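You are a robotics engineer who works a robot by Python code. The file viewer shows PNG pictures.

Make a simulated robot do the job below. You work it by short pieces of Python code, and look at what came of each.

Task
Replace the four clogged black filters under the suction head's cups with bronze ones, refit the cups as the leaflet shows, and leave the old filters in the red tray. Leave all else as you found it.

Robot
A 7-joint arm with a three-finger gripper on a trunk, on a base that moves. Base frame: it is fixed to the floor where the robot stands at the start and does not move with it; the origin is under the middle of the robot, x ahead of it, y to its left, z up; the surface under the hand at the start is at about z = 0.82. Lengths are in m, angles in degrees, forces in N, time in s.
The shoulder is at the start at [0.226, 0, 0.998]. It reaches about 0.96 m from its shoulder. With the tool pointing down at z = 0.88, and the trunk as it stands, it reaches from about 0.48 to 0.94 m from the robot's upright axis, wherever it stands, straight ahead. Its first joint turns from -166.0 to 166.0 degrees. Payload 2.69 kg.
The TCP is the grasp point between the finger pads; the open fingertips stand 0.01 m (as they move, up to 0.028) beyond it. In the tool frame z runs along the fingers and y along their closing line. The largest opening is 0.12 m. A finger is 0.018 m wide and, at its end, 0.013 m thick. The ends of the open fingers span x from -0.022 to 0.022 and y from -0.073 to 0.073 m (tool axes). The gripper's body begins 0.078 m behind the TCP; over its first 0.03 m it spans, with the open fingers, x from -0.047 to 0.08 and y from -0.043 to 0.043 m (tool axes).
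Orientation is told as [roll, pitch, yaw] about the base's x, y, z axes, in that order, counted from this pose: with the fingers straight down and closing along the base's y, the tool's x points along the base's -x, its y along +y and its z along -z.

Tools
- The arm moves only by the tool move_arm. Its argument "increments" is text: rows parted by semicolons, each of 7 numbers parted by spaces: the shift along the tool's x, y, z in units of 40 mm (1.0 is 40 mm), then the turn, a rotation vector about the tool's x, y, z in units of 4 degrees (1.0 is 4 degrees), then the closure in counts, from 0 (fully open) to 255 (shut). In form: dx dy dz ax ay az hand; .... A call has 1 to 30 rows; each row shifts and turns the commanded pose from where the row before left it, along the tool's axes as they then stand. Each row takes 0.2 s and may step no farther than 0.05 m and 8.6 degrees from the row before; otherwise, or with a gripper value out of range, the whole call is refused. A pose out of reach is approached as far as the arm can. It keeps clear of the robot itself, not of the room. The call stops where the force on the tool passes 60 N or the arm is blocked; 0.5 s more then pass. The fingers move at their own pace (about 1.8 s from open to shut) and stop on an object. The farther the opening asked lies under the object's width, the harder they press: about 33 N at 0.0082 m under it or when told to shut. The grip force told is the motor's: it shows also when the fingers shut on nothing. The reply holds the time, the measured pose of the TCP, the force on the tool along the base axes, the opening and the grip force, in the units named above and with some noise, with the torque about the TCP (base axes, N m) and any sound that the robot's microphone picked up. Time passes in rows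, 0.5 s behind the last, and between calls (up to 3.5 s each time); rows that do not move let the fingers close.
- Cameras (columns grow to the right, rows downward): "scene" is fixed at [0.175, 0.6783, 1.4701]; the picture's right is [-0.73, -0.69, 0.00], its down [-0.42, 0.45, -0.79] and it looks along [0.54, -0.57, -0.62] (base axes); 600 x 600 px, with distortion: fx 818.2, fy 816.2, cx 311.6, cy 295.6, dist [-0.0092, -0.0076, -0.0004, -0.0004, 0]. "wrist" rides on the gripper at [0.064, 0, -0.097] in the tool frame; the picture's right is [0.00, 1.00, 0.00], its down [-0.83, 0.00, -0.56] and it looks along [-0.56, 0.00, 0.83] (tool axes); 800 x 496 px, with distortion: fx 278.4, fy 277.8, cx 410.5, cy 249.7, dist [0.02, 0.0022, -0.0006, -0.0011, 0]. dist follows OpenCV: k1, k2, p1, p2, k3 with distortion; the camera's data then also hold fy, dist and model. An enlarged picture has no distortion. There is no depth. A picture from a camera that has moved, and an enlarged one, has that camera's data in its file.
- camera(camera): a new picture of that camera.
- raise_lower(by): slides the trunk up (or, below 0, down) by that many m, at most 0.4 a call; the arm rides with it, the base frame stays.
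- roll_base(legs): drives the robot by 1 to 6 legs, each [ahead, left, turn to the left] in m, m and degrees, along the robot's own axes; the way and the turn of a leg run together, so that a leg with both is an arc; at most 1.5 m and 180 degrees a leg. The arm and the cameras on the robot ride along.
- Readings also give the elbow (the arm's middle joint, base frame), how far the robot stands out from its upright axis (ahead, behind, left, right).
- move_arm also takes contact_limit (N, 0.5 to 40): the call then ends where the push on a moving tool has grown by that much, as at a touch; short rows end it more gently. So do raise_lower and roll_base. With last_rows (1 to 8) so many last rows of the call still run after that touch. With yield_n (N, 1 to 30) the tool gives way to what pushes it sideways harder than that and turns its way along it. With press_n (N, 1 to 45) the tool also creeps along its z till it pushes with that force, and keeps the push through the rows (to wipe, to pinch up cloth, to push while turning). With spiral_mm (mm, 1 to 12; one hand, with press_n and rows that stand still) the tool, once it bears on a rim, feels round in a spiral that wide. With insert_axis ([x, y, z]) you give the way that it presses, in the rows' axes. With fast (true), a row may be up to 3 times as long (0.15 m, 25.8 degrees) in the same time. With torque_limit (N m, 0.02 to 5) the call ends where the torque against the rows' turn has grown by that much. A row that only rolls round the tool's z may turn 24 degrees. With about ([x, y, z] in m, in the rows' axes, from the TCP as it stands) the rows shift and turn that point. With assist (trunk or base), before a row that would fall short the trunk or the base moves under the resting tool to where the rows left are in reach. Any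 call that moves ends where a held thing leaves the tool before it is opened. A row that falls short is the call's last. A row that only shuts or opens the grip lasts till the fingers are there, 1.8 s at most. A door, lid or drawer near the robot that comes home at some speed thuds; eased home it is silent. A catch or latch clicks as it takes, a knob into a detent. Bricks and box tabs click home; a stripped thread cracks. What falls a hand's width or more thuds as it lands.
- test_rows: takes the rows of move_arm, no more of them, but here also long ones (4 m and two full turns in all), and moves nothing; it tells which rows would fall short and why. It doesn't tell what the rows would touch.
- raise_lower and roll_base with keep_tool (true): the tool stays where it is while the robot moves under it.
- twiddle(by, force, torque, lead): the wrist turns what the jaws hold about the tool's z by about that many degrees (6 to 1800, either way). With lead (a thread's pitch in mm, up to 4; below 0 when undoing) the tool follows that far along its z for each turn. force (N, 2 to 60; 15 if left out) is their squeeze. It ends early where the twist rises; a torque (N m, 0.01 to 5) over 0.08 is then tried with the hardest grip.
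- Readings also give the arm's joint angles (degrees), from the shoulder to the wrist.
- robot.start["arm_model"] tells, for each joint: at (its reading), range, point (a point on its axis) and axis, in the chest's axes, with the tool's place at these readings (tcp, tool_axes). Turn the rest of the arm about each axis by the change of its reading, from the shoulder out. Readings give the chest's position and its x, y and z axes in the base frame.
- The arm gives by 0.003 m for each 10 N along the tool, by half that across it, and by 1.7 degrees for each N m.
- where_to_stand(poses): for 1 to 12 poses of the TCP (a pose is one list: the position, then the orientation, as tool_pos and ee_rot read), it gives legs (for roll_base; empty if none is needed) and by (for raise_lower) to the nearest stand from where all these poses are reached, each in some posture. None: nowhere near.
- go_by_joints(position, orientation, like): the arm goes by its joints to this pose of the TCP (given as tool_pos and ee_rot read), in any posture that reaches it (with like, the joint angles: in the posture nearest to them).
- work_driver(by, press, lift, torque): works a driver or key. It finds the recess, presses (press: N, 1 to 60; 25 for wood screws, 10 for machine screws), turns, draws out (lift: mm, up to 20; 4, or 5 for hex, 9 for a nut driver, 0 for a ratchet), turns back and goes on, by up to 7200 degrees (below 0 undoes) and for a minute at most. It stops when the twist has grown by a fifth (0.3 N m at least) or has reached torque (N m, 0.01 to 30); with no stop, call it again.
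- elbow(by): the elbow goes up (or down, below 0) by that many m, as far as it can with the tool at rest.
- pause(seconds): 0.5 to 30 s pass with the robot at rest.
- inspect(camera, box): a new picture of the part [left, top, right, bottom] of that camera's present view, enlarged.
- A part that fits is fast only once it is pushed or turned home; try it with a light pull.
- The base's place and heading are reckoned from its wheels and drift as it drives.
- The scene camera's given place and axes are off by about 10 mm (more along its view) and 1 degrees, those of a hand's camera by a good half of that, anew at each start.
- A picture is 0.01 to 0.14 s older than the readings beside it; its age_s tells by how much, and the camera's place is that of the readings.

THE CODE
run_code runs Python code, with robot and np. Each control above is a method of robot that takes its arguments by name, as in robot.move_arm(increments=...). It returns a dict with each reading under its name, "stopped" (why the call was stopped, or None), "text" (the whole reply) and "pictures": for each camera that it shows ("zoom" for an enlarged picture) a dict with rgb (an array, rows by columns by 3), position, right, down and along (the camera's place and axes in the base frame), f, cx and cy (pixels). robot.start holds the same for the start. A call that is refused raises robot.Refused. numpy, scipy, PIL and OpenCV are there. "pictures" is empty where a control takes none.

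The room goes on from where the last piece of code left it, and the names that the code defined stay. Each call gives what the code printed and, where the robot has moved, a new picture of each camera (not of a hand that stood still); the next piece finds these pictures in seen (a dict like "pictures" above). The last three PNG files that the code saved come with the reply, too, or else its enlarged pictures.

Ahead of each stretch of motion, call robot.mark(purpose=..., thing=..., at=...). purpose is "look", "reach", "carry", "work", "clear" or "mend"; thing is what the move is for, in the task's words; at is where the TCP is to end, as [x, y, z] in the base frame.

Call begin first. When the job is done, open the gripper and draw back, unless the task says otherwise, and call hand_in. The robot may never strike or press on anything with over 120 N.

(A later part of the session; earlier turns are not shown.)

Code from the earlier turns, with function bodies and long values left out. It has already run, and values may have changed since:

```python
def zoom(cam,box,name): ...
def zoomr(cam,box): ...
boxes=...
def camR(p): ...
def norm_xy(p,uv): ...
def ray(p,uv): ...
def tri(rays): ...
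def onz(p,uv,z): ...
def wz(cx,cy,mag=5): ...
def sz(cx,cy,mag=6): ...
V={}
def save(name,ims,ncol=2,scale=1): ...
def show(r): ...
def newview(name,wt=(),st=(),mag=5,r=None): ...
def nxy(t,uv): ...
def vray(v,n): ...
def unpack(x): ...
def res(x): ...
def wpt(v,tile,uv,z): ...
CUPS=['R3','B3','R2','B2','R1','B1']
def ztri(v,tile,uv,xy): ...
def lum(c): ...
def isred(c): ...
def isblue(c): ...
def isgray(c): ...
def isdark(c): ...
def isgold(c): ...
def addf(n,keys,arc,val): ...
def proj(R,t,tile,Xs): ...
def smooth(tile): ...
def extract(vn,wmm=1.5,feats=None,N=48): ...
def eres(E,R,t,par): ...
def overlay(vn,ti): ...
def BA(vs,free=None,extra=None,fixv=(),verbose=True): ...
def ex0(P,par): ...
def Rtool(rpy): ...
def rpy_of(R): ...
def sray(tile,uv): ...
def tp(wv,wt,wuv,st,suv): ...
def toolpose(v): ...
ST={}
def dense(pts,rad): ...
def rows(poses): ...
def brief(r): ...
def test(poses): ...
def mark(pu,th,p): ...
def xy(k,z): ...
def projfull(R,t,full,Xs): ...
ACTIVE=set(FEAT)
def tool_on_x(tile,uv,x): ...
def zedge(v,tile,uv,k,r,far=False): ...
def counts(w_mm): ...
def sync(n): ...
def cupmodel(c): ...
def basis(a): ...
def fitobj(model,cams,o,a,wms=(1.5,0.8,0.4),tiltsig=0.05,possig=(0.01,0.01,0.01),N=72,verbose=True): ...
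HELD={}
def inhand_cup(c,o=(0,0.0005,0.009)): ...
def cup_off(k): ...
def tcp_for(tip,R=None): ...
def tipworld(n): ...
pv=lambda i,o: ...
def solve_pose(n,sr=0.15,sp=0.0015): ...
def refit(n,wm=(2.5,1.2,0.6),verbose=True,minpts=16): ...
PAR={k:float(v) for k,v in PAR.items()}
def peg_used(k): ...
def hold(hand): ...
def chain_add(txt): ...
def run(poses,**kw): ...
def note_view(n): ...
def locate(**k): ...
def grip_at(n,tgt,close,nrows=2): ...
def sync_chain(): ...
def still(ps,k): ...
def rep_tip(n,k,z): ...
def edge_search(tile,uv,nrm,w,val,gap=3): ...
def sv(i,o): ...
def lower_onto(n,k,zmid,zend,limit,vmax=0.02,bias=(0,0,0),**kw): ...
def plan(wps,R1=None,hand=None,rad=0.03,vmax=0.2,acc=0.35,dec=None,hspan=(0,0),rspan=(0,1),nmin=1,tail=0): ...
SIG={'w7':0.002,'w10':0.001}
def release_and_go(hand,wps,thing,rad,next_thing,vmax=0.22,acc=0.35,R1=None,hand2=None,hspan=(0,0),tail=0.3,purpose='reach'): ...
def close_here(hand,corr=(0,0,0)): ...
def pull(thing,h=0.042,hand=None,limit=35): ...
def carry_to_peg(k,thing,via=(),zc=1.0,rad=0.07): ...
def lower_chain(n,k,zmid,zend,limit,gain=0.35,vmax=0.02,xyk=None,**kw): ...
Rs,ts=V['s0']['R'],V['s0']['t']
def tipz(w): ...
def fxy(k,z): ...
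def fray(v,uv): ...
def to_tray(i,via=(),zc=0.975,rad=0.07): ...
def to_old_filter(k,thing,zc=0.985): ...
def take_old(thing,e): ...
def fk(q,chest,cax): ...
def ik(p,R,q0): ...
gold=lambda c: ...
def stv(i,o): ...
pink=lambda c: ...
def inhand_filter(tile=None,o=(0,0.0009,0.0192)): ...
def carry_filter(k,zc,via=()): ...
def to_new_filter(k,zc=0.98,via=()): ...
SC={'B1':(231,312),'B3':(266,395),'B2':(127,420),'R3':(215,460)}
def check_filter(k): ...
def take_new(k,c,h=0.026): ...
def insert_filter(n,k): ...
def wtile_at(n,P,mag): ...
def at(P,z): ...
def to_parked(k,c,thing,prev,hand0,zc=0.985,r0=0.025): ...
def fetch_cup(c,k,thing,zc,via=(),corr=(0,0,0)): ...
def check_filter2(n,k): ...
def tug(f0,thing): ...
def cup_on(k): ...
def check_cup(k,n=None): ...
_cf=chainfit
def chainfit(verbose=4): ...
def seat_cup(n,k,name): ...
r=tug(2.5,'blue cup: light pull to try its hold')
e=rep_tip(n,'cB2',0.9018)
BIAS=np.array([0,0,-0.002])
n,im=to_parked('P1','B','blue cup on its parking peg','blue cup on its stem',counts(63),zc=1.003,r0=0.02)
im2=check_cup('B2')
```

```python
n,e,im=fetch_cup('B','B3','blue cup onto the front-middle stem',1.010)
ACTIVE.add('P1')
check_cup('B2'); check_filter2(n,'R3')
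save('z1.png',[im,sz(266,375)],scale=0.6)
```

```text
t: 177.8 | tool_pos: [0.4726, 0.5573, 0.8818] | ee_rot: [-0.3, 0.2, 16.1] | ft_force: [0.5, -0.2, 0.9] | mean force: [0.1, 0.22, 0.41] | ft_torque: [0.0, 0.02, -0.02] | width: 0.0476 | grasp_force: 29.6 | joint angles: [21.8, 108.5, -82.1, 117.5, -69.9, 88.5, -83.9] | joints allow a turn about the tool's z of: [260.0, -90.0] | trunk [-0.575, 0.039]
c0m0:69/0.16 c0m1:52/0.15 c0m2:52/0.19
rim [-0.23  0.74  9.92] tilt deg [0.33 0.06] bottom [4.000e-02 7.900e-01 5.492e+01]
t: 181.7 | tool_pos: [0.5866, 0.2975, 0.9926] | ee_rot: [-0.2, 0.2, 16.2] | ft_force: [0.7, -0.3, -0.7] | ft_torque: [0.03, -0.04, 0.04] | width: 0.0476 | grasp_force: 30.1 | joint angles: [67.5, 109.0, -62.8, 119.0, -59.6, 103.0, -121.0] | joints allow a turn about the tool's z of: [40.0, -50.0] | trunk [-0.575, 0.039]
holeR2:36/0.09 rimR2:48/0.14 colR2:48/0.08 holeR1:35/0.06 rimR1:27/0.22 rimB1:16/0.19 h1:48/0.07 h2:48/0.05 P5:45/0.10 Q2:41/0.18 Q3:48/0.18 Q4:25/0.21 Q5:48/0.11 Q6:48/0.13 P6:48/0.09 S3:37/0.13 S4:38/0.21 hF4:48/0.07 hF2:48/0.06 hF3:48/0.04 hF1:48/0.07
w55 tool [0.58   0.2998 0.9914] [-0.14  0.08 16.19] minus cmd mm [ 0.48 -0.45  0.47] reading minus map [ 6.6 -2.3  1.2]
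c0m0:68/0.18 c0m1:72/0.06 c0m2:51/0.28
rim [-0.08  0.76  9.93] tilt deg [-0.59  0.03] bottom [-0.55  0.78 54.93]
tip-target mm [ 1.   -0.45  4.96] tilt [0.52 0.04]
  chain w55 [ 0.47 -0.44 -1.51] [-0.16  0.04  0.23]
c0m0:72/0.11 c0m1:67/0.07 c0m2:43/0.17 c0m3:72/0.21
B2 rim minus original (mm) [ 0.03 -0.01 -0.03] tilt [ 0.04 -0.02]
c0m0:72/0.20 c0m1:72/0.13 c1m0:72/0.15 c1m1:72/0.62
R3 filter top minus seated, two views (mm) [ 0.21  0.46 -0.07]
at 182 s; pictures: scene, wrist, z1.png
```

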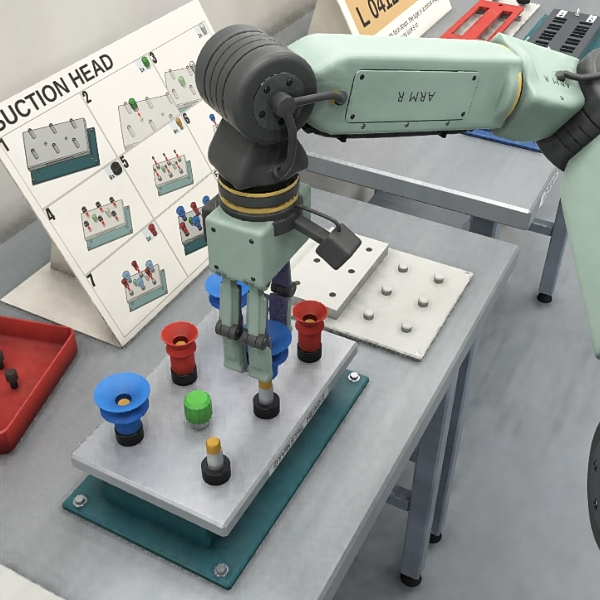

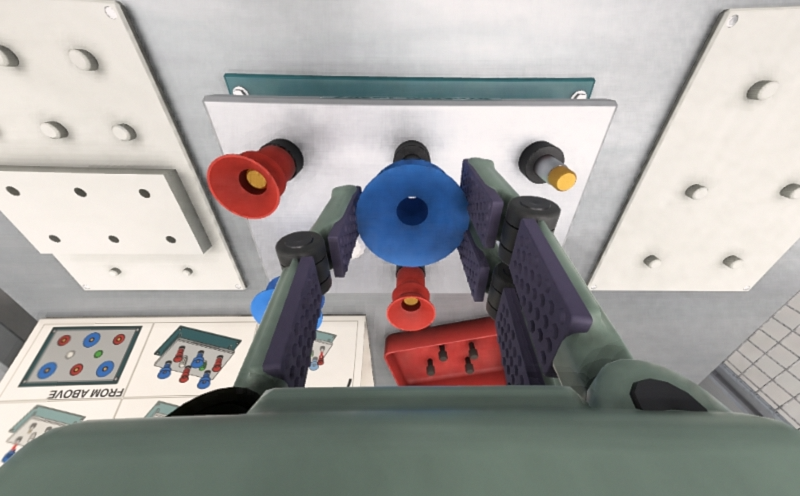

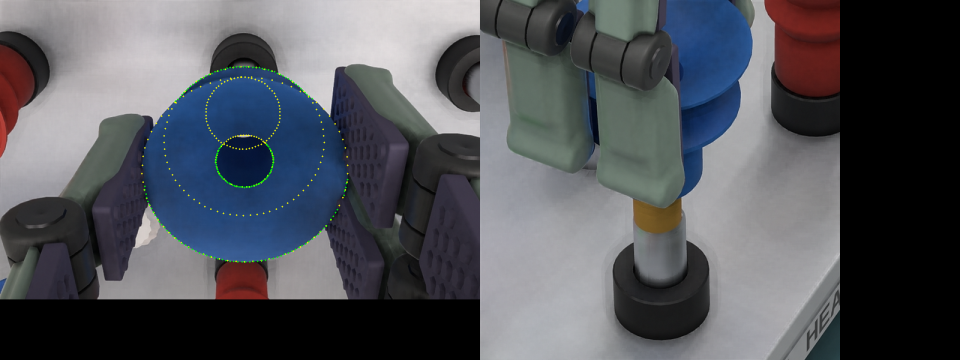

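```python
def held_two(n,c,k):
    p,R=toolpose(n)
    o,a,ims=fitobj(cupmodel(c),[(V[n]['R'],V[n]['t'],wz(410,205,3)),(Rs,ts,sz(SC[k][0],SC[k][1]-25))],p+R@HELD['o'],R@HELD['a'],wms=(0.8,0.4))
    HELD.update(o=R.T@(o-p),a=R.T@a); HELD['tip']=HELD['o']+HELD['a']*0.045
    print('two views: bottom in hand',(HELD['tip']*1000).round(2)); return rep_tip(n,'c'+k,0.9315)
e=held_two(n,'B','B3')
assert np.linalg.norm(e[:2])<0.0015
def tug(f0,thing):
    sync_chain(); p=ST['p'].copy(); d=(max(f0,0)+4)*0.0003
    mark('work',thing,p+[0,0,d])
    return run([(p+[0,0,d*0.6],ST['R'],ST['hand']),(p+[0,0,d],ST['R'],ST['hand']),(p+[0,0,d],ST['R'],ST['hand'])])
n,im=seat_cup(n,'B3','blue cup')
save('z1.png',[im,sz(266,385)],scale=0.6)
```

```text
c0m0:66/0.20 c0m1:72/0.06 c0m2:51/0.24 c1m0:29/0.18 c1m1:15/0.09 c1m2:21/0.39 c1m3:22/0.21
two views: bottom in hand [-0.48  0.92 54.86]
tip-target mm [ 0.9  -0.34  5.03] tilt [0.38 0.23]
t: 184.3 | tool_pos: [0.5849, 0.2981, 0.958] | ee_rot: [-0.3, 0.2, 16.1] | ft_force: [-0.2, 0.0, 0.7] | ft_torque: [-0.01, -0.01, 0.01] | width: 0.0476 | grasp_force: 30.0 | joint angles: [67.7, 106.4, -66.2, 122.5, -63.1, 100.4, -119.9] | joints allow a turn about the tool's z of: [60.0, -50.0] | heard: snap | trunk [-0.575, 0.039]
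holeR2:36/0.19 rimR2:47/0.17 holeR1:32/0.06 colR1:48/0.20 rimB1:18/0.16 h1:48/0.12 P3:48/0.10 P5:47/0.11 Q5:30/0.25 Q6:46/0.16 P6:47/0.13 hF4:48/0.08 hF2:48/0.06 hF3:48/0.08
w56 tool [0.5793 0.3008 0.9564] [-0.19  0.06 16.17] minus cmd mm [0.58 0.47 0.83] reading minus map [ 5.6 -2.7  1.6]
c0m0:63/0.18 c0m1:54/0.09 c0m2:52/0.22
rim [-0.17  0.72  9.92] tilt deg [-0.08  0.2 ] bottom [-0.23  0.88 54.92]
tip-target mm [ 0.09  0.53 -0.32] tilt [0.02 0.01]
t: 185.0 | tool_pos: [0.5847, 0.2977, 0.9582] | ee_rot: [-0.3, 0.2, 16.1] | ft_force: [0.3, -1.3, -0.3] | ft_torque: [-0.01, 0.02, 0.02] | width: 0.0476 | grasp_force: 29.5 | joint angles: [67.7, 106.4, -66.2, 122.5, -63.1, 100.4, -119.9] | joints allow a turn about the tool's z of: [60.0, -50.0] | trunk [-0.575, 0.039]
holeR2:37/0.11 rimR2:48/0.21 holeR1:33/0.09 colR1:48/0.21 rimB1:17/0.09 P3:48/0.09 P5:48/0.08 P6:48/0.11 hF4:48/0.06 hF2:48/0.08 hF3:48/0.06
w57 tool [0.5792 0.3003 0.9567] [-0.22  0.08 16.18] minus cmd mm [ 0.49 -0.03 -0.32] reading minus map [ 5.5 -2.6  1.5]
tip-target mm [-0.02 -0.01 -0.06] tilt [ 0.   -0.03]
at 185 s; pictures: scene, wrist, z1.png
```

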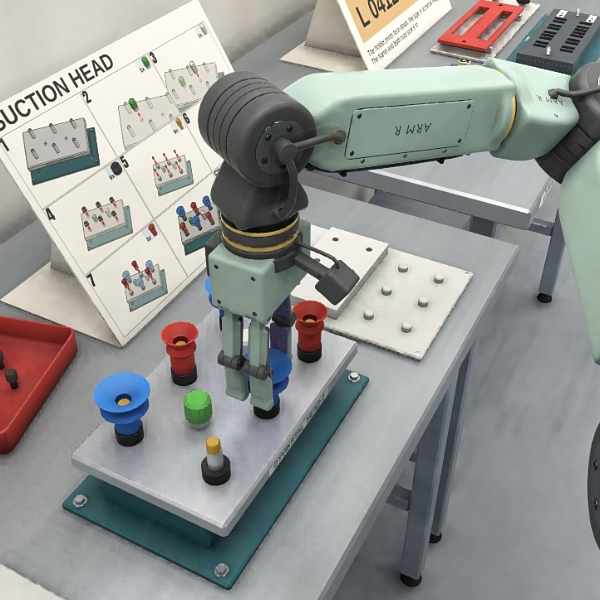

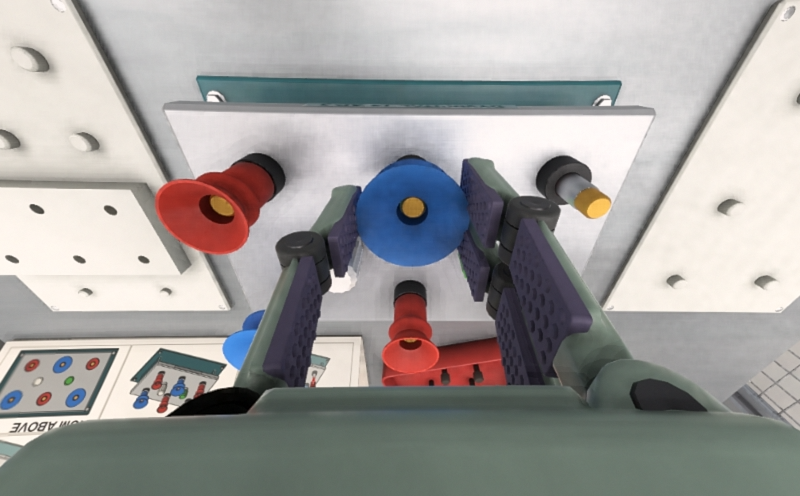

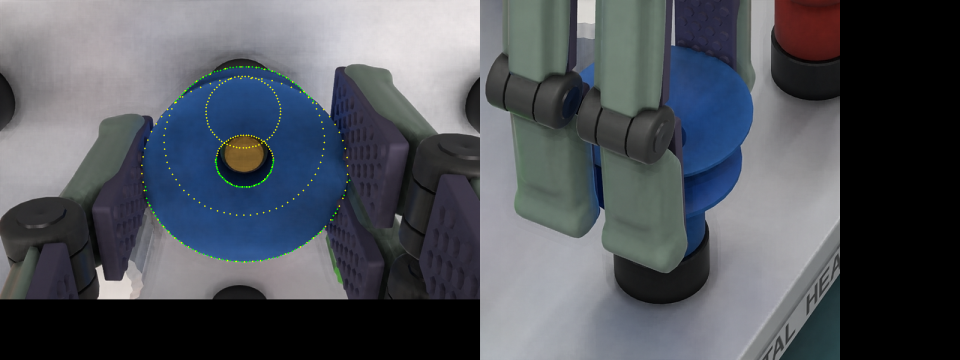

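```python
r=tug(0,'blue cup: light pull to try its hold')
n=locate(maxt=4); SIG[n]=0.005; e=rep_tip(n,'cB3',0.9018)
assert abs(e[2])<0.0004 and 'pop' not in r['text'] and r['ft_force'][2]<-1.5
n,im=to_parked('P2','R','red cup on its parking peg','blue cup on its stem',counts(63),zc=1.003,r0=0.02)
cup_on('B3'); im2=check_cup('B3')
save('z1.png',[im,im2],scale=0.5)
```

```text
t: 185.8 | tool_pos: [0.5848, 0.2976, 0.9582] | ee_rot: [-0.3, 0.2, 16.2] | ft_force: [0.6, -0.1, -5.9] | ft_torque: [-0.02, 0.02, -0.04] | width: 0.0476 | grasp_force: 29.9 | joint angles: [67.7, 106.4, -66.1, 122.5, -63.1, 100.4, -120.0] | joints allow a turn about the tool's z of: [60.0, -60.0] | trunk [-0.575, 0.039]
holeR2:36/0.11 rimR2:47/0.18 holeR1:33/0.06 colR1:48/0.20 rimB1:17/0.11 P3:48/0.08 P5:48/0.06 P6:48/0.10 hF4:48/0.08 hF2:48/0.04 hF3:48/0.05
w58 tool [0.5793 0.3003 0.9567] [-0.2   0.1  16.19] minus cmd mm [ 0.51 -0.05 -1.51] reading minus map [ 5.5 -2.7  1.5]
tip-target mm [-0.01 -0.01 -0.05] tilt [-0.02 -0.01]
t: 187.0 | tool_pos: [0.5848, 0.2977, 0.9582] | ee_rot: [-0.3, 0.2, 16.1] | ft_force: [0.5, 0.3, -0.2] | mean force: [-0.41, -0.15, -0.04] | ft_torque: [0.0, 0.03, 0.05] | width: 0.063 | grasp_force: 0.0 | joint angles: [67.7, 106.4, -66.2, 122.5, -63.1, 100.4, -120.0] | joints allow a turn about the tool's z of: [60.0, -50.0] | trunk [-0.575, 0.038]
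t: 190.9 | tool_pos: [0.4487, 0.643, 0.8804] | ee_rot: [-0.1, 0.2, 16.1] | ft_force: [-0.3, 0.2, -0.3] | ft_torque: [0.03, -0.01, 0.01] | width: 0.0498 | grasp_force: 0.1 | joint angles: [6.7, 108.4, -86.6, 105.3, -71.3, 88.4, -81.7] | joints allow a turn about the tool's z of: [260.0, -90.0] | trunk [-0.575, 0.038]
P1:48/0.23 P4:47/0.18 P5:29/0.09 P6:48/0.10 S1:43/0.31 S2:47/0.35
w59 tool [0.4431 0.6464 0.8794] [-0.    0.08 16.15] minus cmd mm [ 0.31 -0.46 -1.05] reading minus map [ 5.6 -3.4  1. ]
c0m0:72/0.10 c0m1:41/0.12 c0m2:30/0.15 c0m3:72/0.47
rim [-0.28  1.01  9.06] tilt deg [-0.08  0.18] bottom [-0.35  1.15 54.06]
elbow [0.5688, 0.3018, 1.1135]
  chain w59 [ 0.32 -0.45 -3.02] [-0.02  0.07  0.19]
c0m0:72/0.13 c0m1:69/0.08 c0m2:43/0.12 c0m3:72/0.20
B3 rim minus original (mm) [ 0.18 -0.15 -0.23] tilt [ 0.02 -0.02]
at 191 s; pictures: scene, wrist, z1.png
```

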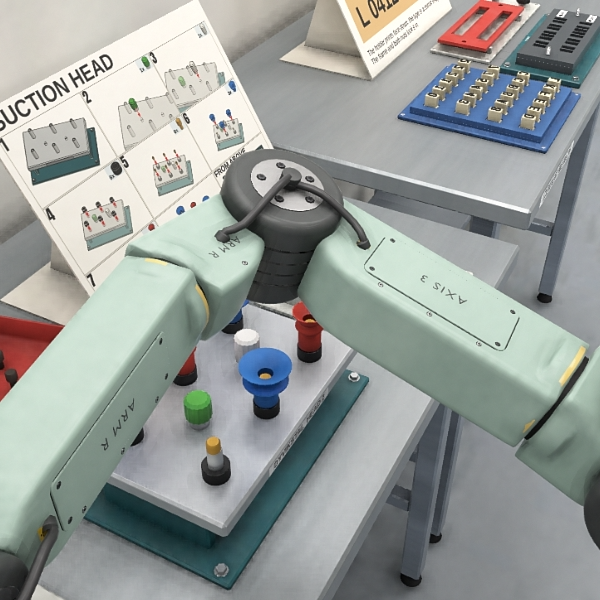

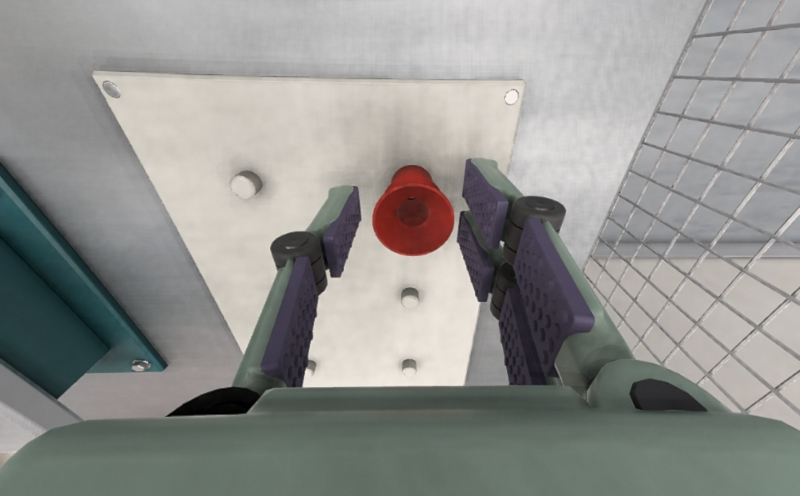

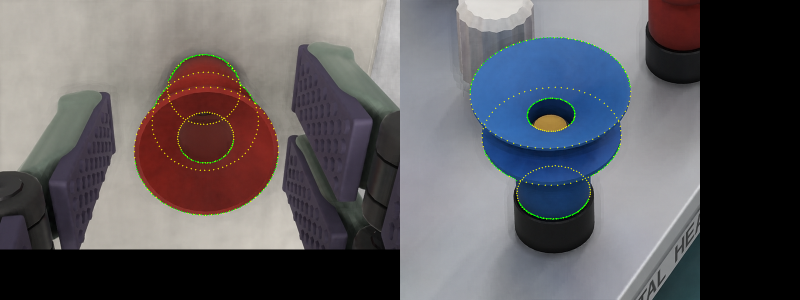

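```python
n,e,im=fetch_cup('R','R3','red cup onto the front-left stem',1.010)
ACTIVE.add('P2')
save('z1.png',[im,sz(215,440)],scale=0.6)
```

```text
t: 191.9 | tool_pos: [0.4487, 0.6431, 0.8803] | ee_rot: [-0.1, 0.2, 16.1] | ft_force: [-0.6, -0.5, 1.2] | mean force: [-0.01, 0.04, -0.11] | ft_torque: [0.01, 0.0, -0.01] | width: 0.0337 | grasp_force: 29.5 | joint angles: [6.7, 108.4, -86.6, 105.3, -71.3, 88.4, -81.7] | joints allow a turn about the tool's z of: [260.0, -90.0] | trunk [-0.575, 0.038]
c0m0:72/0.16 c0m1:11/0.18 c0m2:31/0.24 c0m3:72/0.30
rim [-0.07  0.7   8.9 ] tilt deg [-0.28  0.43] bottom [-0.29  1.03 53.9 ]
t: 195.8 | tool_pos: [0.5615, 0.3839, 0.9908] | ee_rot: [-0.1, 0.2, 16.1] | ft_force: [0.5, 0.0, 0.0] | ft_torque: [0.01, 0.03, 0.01] | width: 0.0337 | grasp_force: 29.3 | joint angles: [51.7, 107.2, -62.7, 117.9, -61.1, 104.5, -106.4] | joints allow a turn about the tool's z of: [280.0, -70.0] | trunk [-0.575, 0.038]
holeB3:30/0.05 rimB3:48/0.21 colB3:48/0.16 holeR2:33/0.08 rimR2:48/0.10 colR2:40/0.09 holeB2:32/0.06 colB2:31/0.14 rimR1:19/0.12 holeB1:37/0.07 rimB1:48/0.11 colB1:29/0.36 P1:48/0.13 P3:48/0.10 P4:48/0.11 P5:47/0.07 P6:48/0.06 S1:40/0.22 S4:39/0.21 hF4:48/0.08 hF3:48/0.09
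w60 tool [0.555  0.3867 0.9898] [ 0.02  0.05 16.16] minus cmd mm [ 0.53  0.25 -0.06] reading minus map [ 6.5 -2.8  1. ]
c0m0:72/0.18 c0m1:72/0.08 c0m2:30/0.28 c0m3:72/0.36
rim [-0.07  0.73  8.83] tilt deg [-0.21  0.33] bottom [-0.24  0.98 53.83]
tip-target mm [0.44 0.19 4.51] tilt [0.06 0.38]
  chain w60 [ 0.53  0.25 -2.03] [0.01 0.05 0.2 ]
at 196 s; pictures: scene, wrist, z1.png
```

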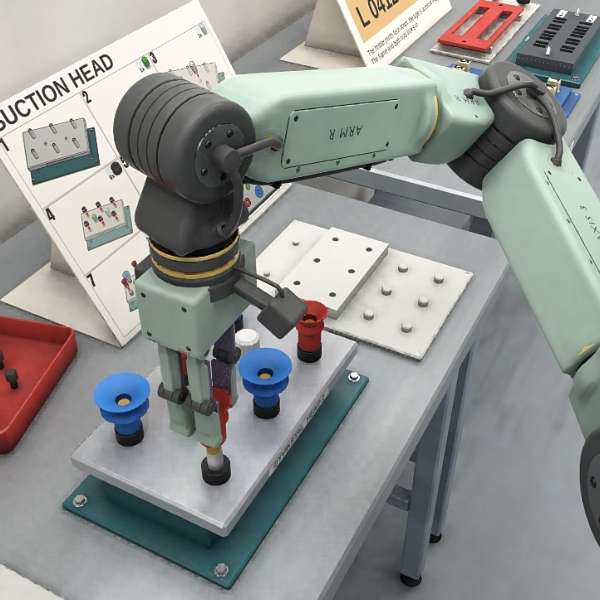

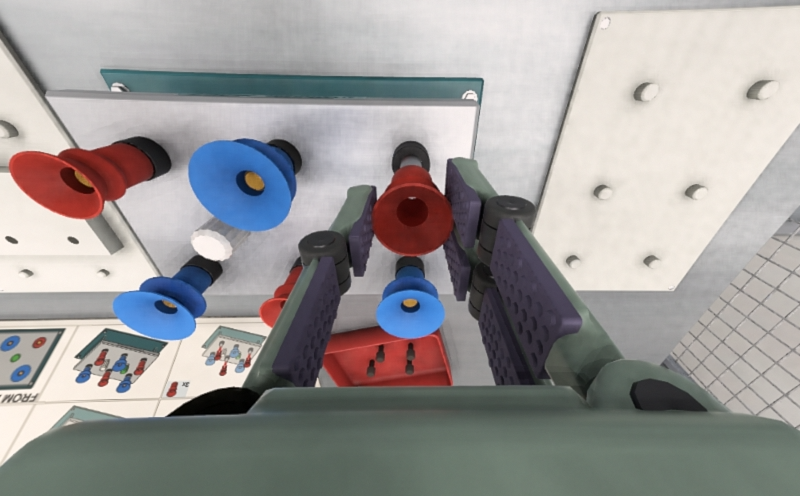

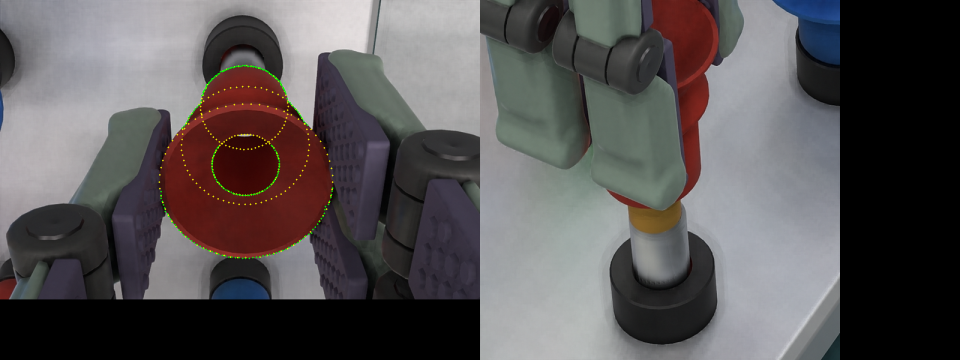

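```python
def tug(f0,thing):
    sync_chain(); p=ST['p'].copy(); d=(max(f0,0)+5.5)*0.0003
    mark('work',thing,p+[0,0,d])
    return run([(p+[0,0,d*0.6],ST['R'],ST['hand']),(p+[0,0,d],ST['R'],ST['hand']),(p+[0,0,d],ST['R'],ST['hand'])])
n,im=seat_cup(n,'R3','red cup')
save('z1.png',[im,sz(215,450)],scale=0.6)
```

```text
t: 198.5 | tool_pos: [0.5608, 0.3834, 0.9564] | ee_rot: [-0.3, 0.2, 16.1] | ft_force: [-0.6, 1.6, 1.4] | ft_torque: [0.02, 0.05, 0.0] | width: 0.0337 | grasp_force: 29.8 | joint angles: [52.1, 104.7, -66.0, 121.3, -64.5, 102.1, -105.6] | joints allow a turn about the tool's z of: [280.0, -70.0] | heard: snap | trunk [-0.575, 0.038]
holeB3:32/0.08 rimB3:48/0.22 colB3:48/0.18 colR2:29/0.10 holeB2:35/0.07 colB2:48/0.10 colR1:17/0.16 holeB1:33/0.08 rimB1:44/0.15 P1:48/0.17 P3:48/0.11 P4:48/0.13 P5:48/0.07 P6:48/0.06 S1:39/0.30
w61 tool [0.5546 0.3868 0.9556] [-0.2   0.05 16.16] minus cmd mm [0.38 0.43 0.79] reading minus map [ 6.2 -3.4  0.8]
c0m0:67/0.22 c0m1:64/0.09 c0m2:30/0.29 c0m3:63/0.26
rim [-0.08  0.71  8.84] tilt deg [0.01 0.31] bottom [-0.07  0.95 53.84]
tip-target mm [-0.06  0.01  0.01] tilt [-0.09  0.09]
t: 199.2 | tool_pos: [0.5609, 0.3834, 0.9564] | ee_rot: [-0.2, 0.2, 16.1] | ft_force: [-2.2, 2.5, -2.0] | ft_torque: [-0.11, -0.06, -0.06] | width: 0.0337 | grasp_force: 30.0 | joint angles: [52.1, 104.7, -66.0, 121.3, -64.4, 102.1, -105.6] | joints allow a turn about the tool's z of: [280.0, -70.0] | trunk [-0.575, 0.038]
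holeB3:32/0.09 rimB3:48/0.21 colB3:48/0.15 colR2:29/0.14 holeB2:35/0.12 colB2:48/0.10 colR1:17/0.18 holeB1:33/0.05 rimB1:44/0.09 P3:48/0.09 P4:48/0.11 P5:48/0.08 P6:48/0.05
w62 tool [0.5547 0.3867 0.9557] [-0.13  0.1  16.17] minus cmd mm [ 0.4   0.4  -1.27] reading minus map [ 6.2 -3.3  0.7]
tip-target mm [-0.1   0.02  0.01] tilt [-0.16  0.14]
at 199 s; pictures: scene, wrist, z1.png
```

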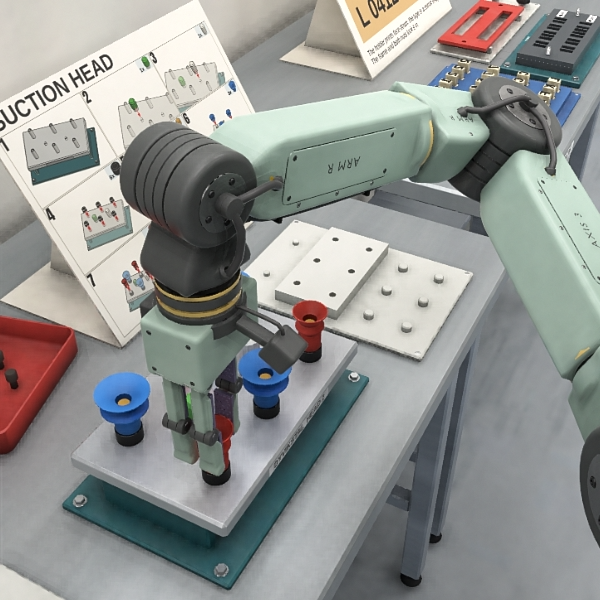

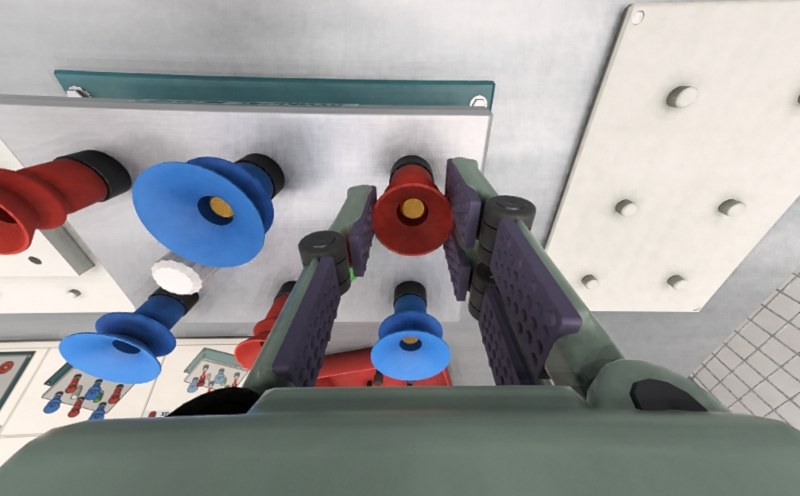

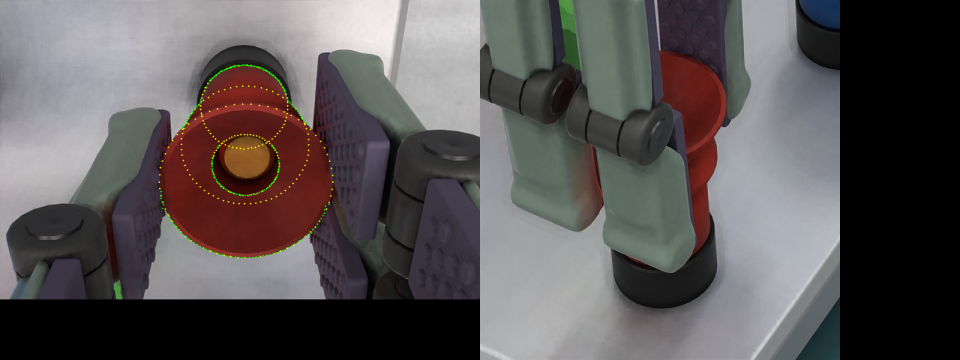

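```python
end=np.array([0.545,0.375,1.075])
r=release_and_go(counts(52),[1.02,end],'red cup on its stem',[0.03],'hand clear of the suction head',hand2=0,hspan=(0.25,0),tail=0,purpose='clear')
cup_on('R3')
n=locate(maxt=7)
for k in CUPS:
    t,_=wtile_at(n,xy(k,0.93),4)
    c=k[0]
    o,a,_=fitobj(cupmodel(c),[(Rs,ts,zoomr('scene',boxes[k])),(V[n]['R'],V[n]['t'],t)],xy(k,PAR['zr'+c]),[0,0,-1.],tiltsig=0.02,possig=(0.001,0.001,0.003))
    print(k,'rim minus original (mm)',((o-xy(k,PAR['zr'+c]))*1000).round(2),'tilt',np.degrees(a[:2]).round(2))
save('z1.png',[zoomr('wrist',[130,90,480,310]),wz(390,320,4)],ncol=2)
save('z2.png',[zoomr('scene',[70,250,380,560])])
```

```text
t: 200.4 | tool_pos: [0.5609, 0.3835, 0.9564] | ee_rot: [-0.3, 0.2, 16.1] | ft_force: [-0.6, 0.0, -0.1] | mean force: [0.05, 0.42, 0.2] | ft_torque: [-0.01, 0.0, 0.0] | width: 0.0523 | grasp_force: 0.0 | joint angles: [52.1, 104.7, -66.0, 121.3, -64.5, 102.1, -105.5] | joints allow a turn about the tool's z of: [280.0, -70.0] | trunk [-0.575, 0.039]
t: 202.1 | tool_pos: [0.5507, 0.372, 1.0757] | ee_rot: [0.1, -0.2, 16.1] | ft_force: [-0.8, 0.1, 0.3] | ft_torque: [0.02, 0.01, -0.01] | width: 0.1201 | grasp_force: 0.1 | joint angles: [51.3, 112.6, -54.0, 109.8, -53.9, 112.3, -107.4] | joints allow a turn about the tool's z of: [280.0, -60.0] | trunk [-0.575, 0.039]
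holeR3:47/0.09 rimR3:40/0.10 colR3:45/0.09 holeB3:27/0.11 rimB3:48/0.16 colB3:35/0.11 holeR2:35/0.06 rimR2:46/0.11 colR2:28/0.08 holeB2:29/0.09 rimB2:48/0.10 colB2:48/0.05 holeR1:35/0.09 rimR1:48/0.08 colR1:48/0.12 h1:48/0.08 h2:48/0.07 P1:48/0.08 P2:48/0.10 P3:48/0.09 P4:48/0.12 P5:39/0.07 Q2:33/0.12 Q3:46/0.13 Q4:46/0.08 Q5:48/0.09 Q6:48/0.12 S1:40/0.18 S3:36/0.12 hF4:48/0.07 hF2:48/0.07 hF3:48/0.09 hF1:33/0.08
w63 tool [0.5454 0.3757 1.0755] [ 0.16 -0.11 16.21] minus cmd mm [0.44 0.73 0.51] reading minus map [ 5.3 -3.7  0.2]
c0m0:72/0.15 c0m1:70/0.08 c0m2:25/0.16 c0m3:72/0.22 c1m0:72/0.13 c1m1:70/0.08 c1m2:17/1.39 c1m3:70/0.29
R3 rim minus original (mm) [0.   0.01 0.05] tilt [-0.03 -0.1 ]
c0m0:72/0.16 c0m1:69/0.08 c0m2:43/0.15 c0m3:72/0.19 c1m0:72/0.12 c1m1:53/0.08 c1m2:62/0.22
B3 rim minus original (mm) [-0.03  0.03  0.02] tilt [ 0.06 -0.05]
c0m0:72/0.14 c0m1:69/0.06 c0m2:26/0.09 c0m3:72/0.23 c1m0:72/0.12 c1m1:72/0.08 c1m2:28/0.10 c1m3:70/0.11
R2 rim minus original (mm) [ 0.02 -0.04 -0.07] tilt [ 0.05 -0.02]
c0m0:72/0.11 c0m1:67/0.08 c0m2:43/0.12 c0m3:72/0.20 c1m0:72/0.11 c1m1:60/0.16 c1m2:48/0.07 c1m3:72/0.10
B2 rim minus original (mm) [-0.04  0.02  0.04] tilt [ 0.04 -0.02]
c0m0:11/0.09 c1m0:72/0.07 c1m1:70/0.11 c1m2:28/0.13 c1m3:72/0.10
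R1 rim minus original (mm) [-0.06  0.03  0.03] tilt [ 0.13 -0.03]
c0m0:55/0.10 c0m1:72/0.07 c0m2:42/0.08 c0m3:72/0.28 c1m0:16/0.18 c1m2:11/0.20
B1 rim minus original (mm) [-0.09  0.06  0.09] tilt [-0.05  0.05]
at 202 s; pictures: scene, wrist, z1.png, z2.png
```

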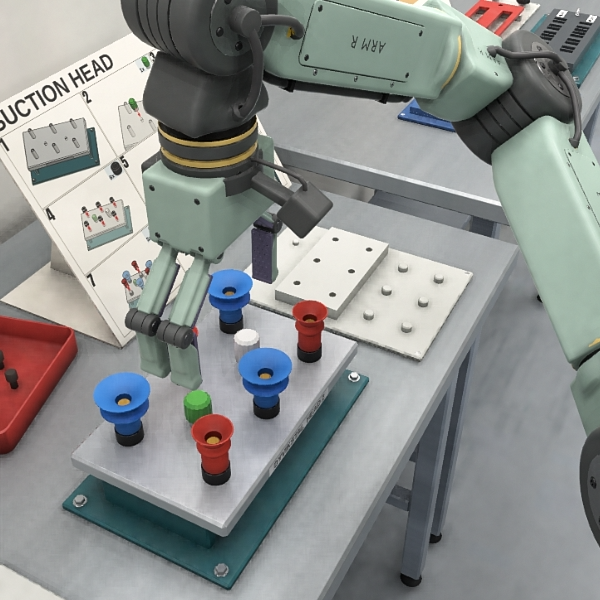

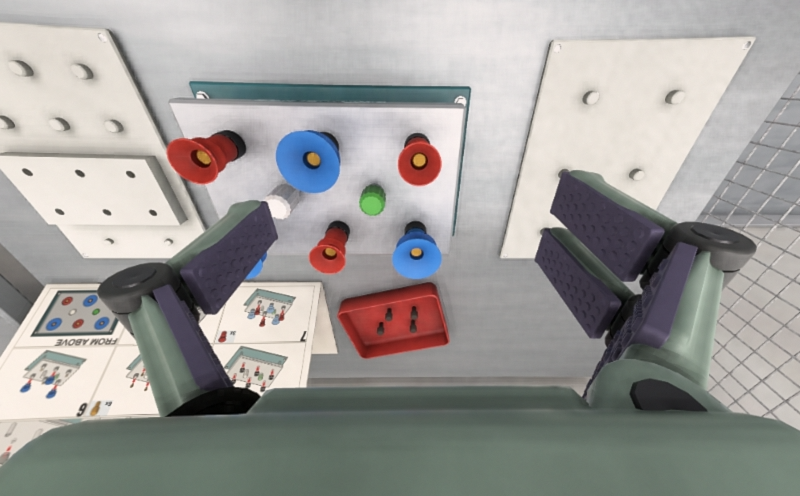

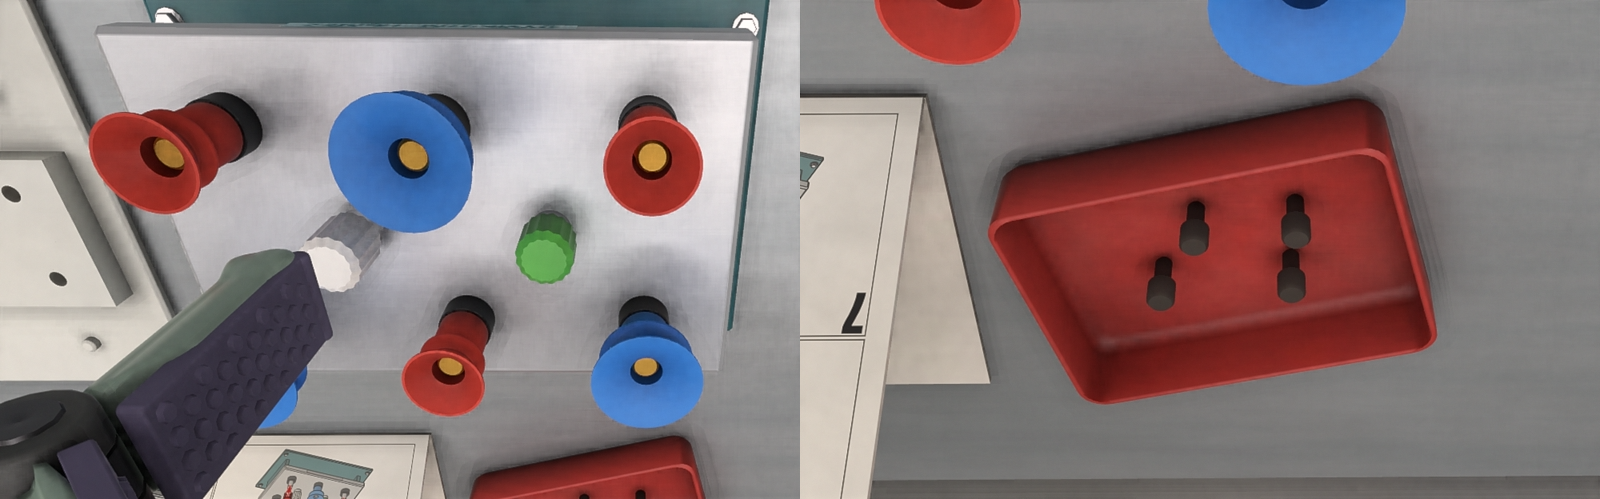

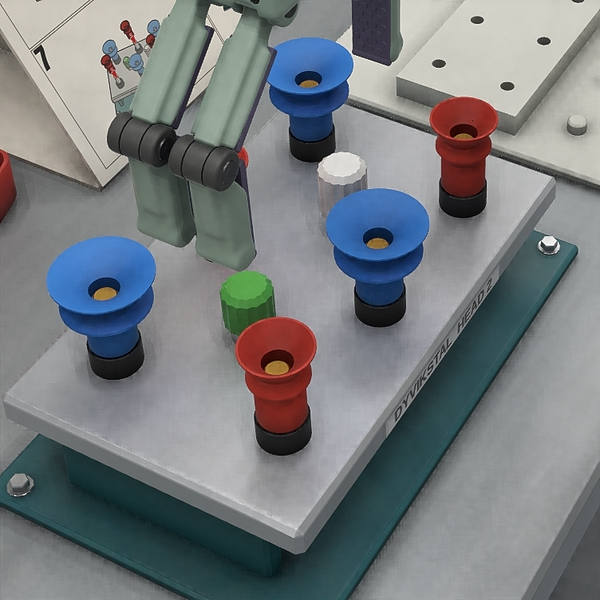

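Request:
hand_in()

```text
Handed in.
```

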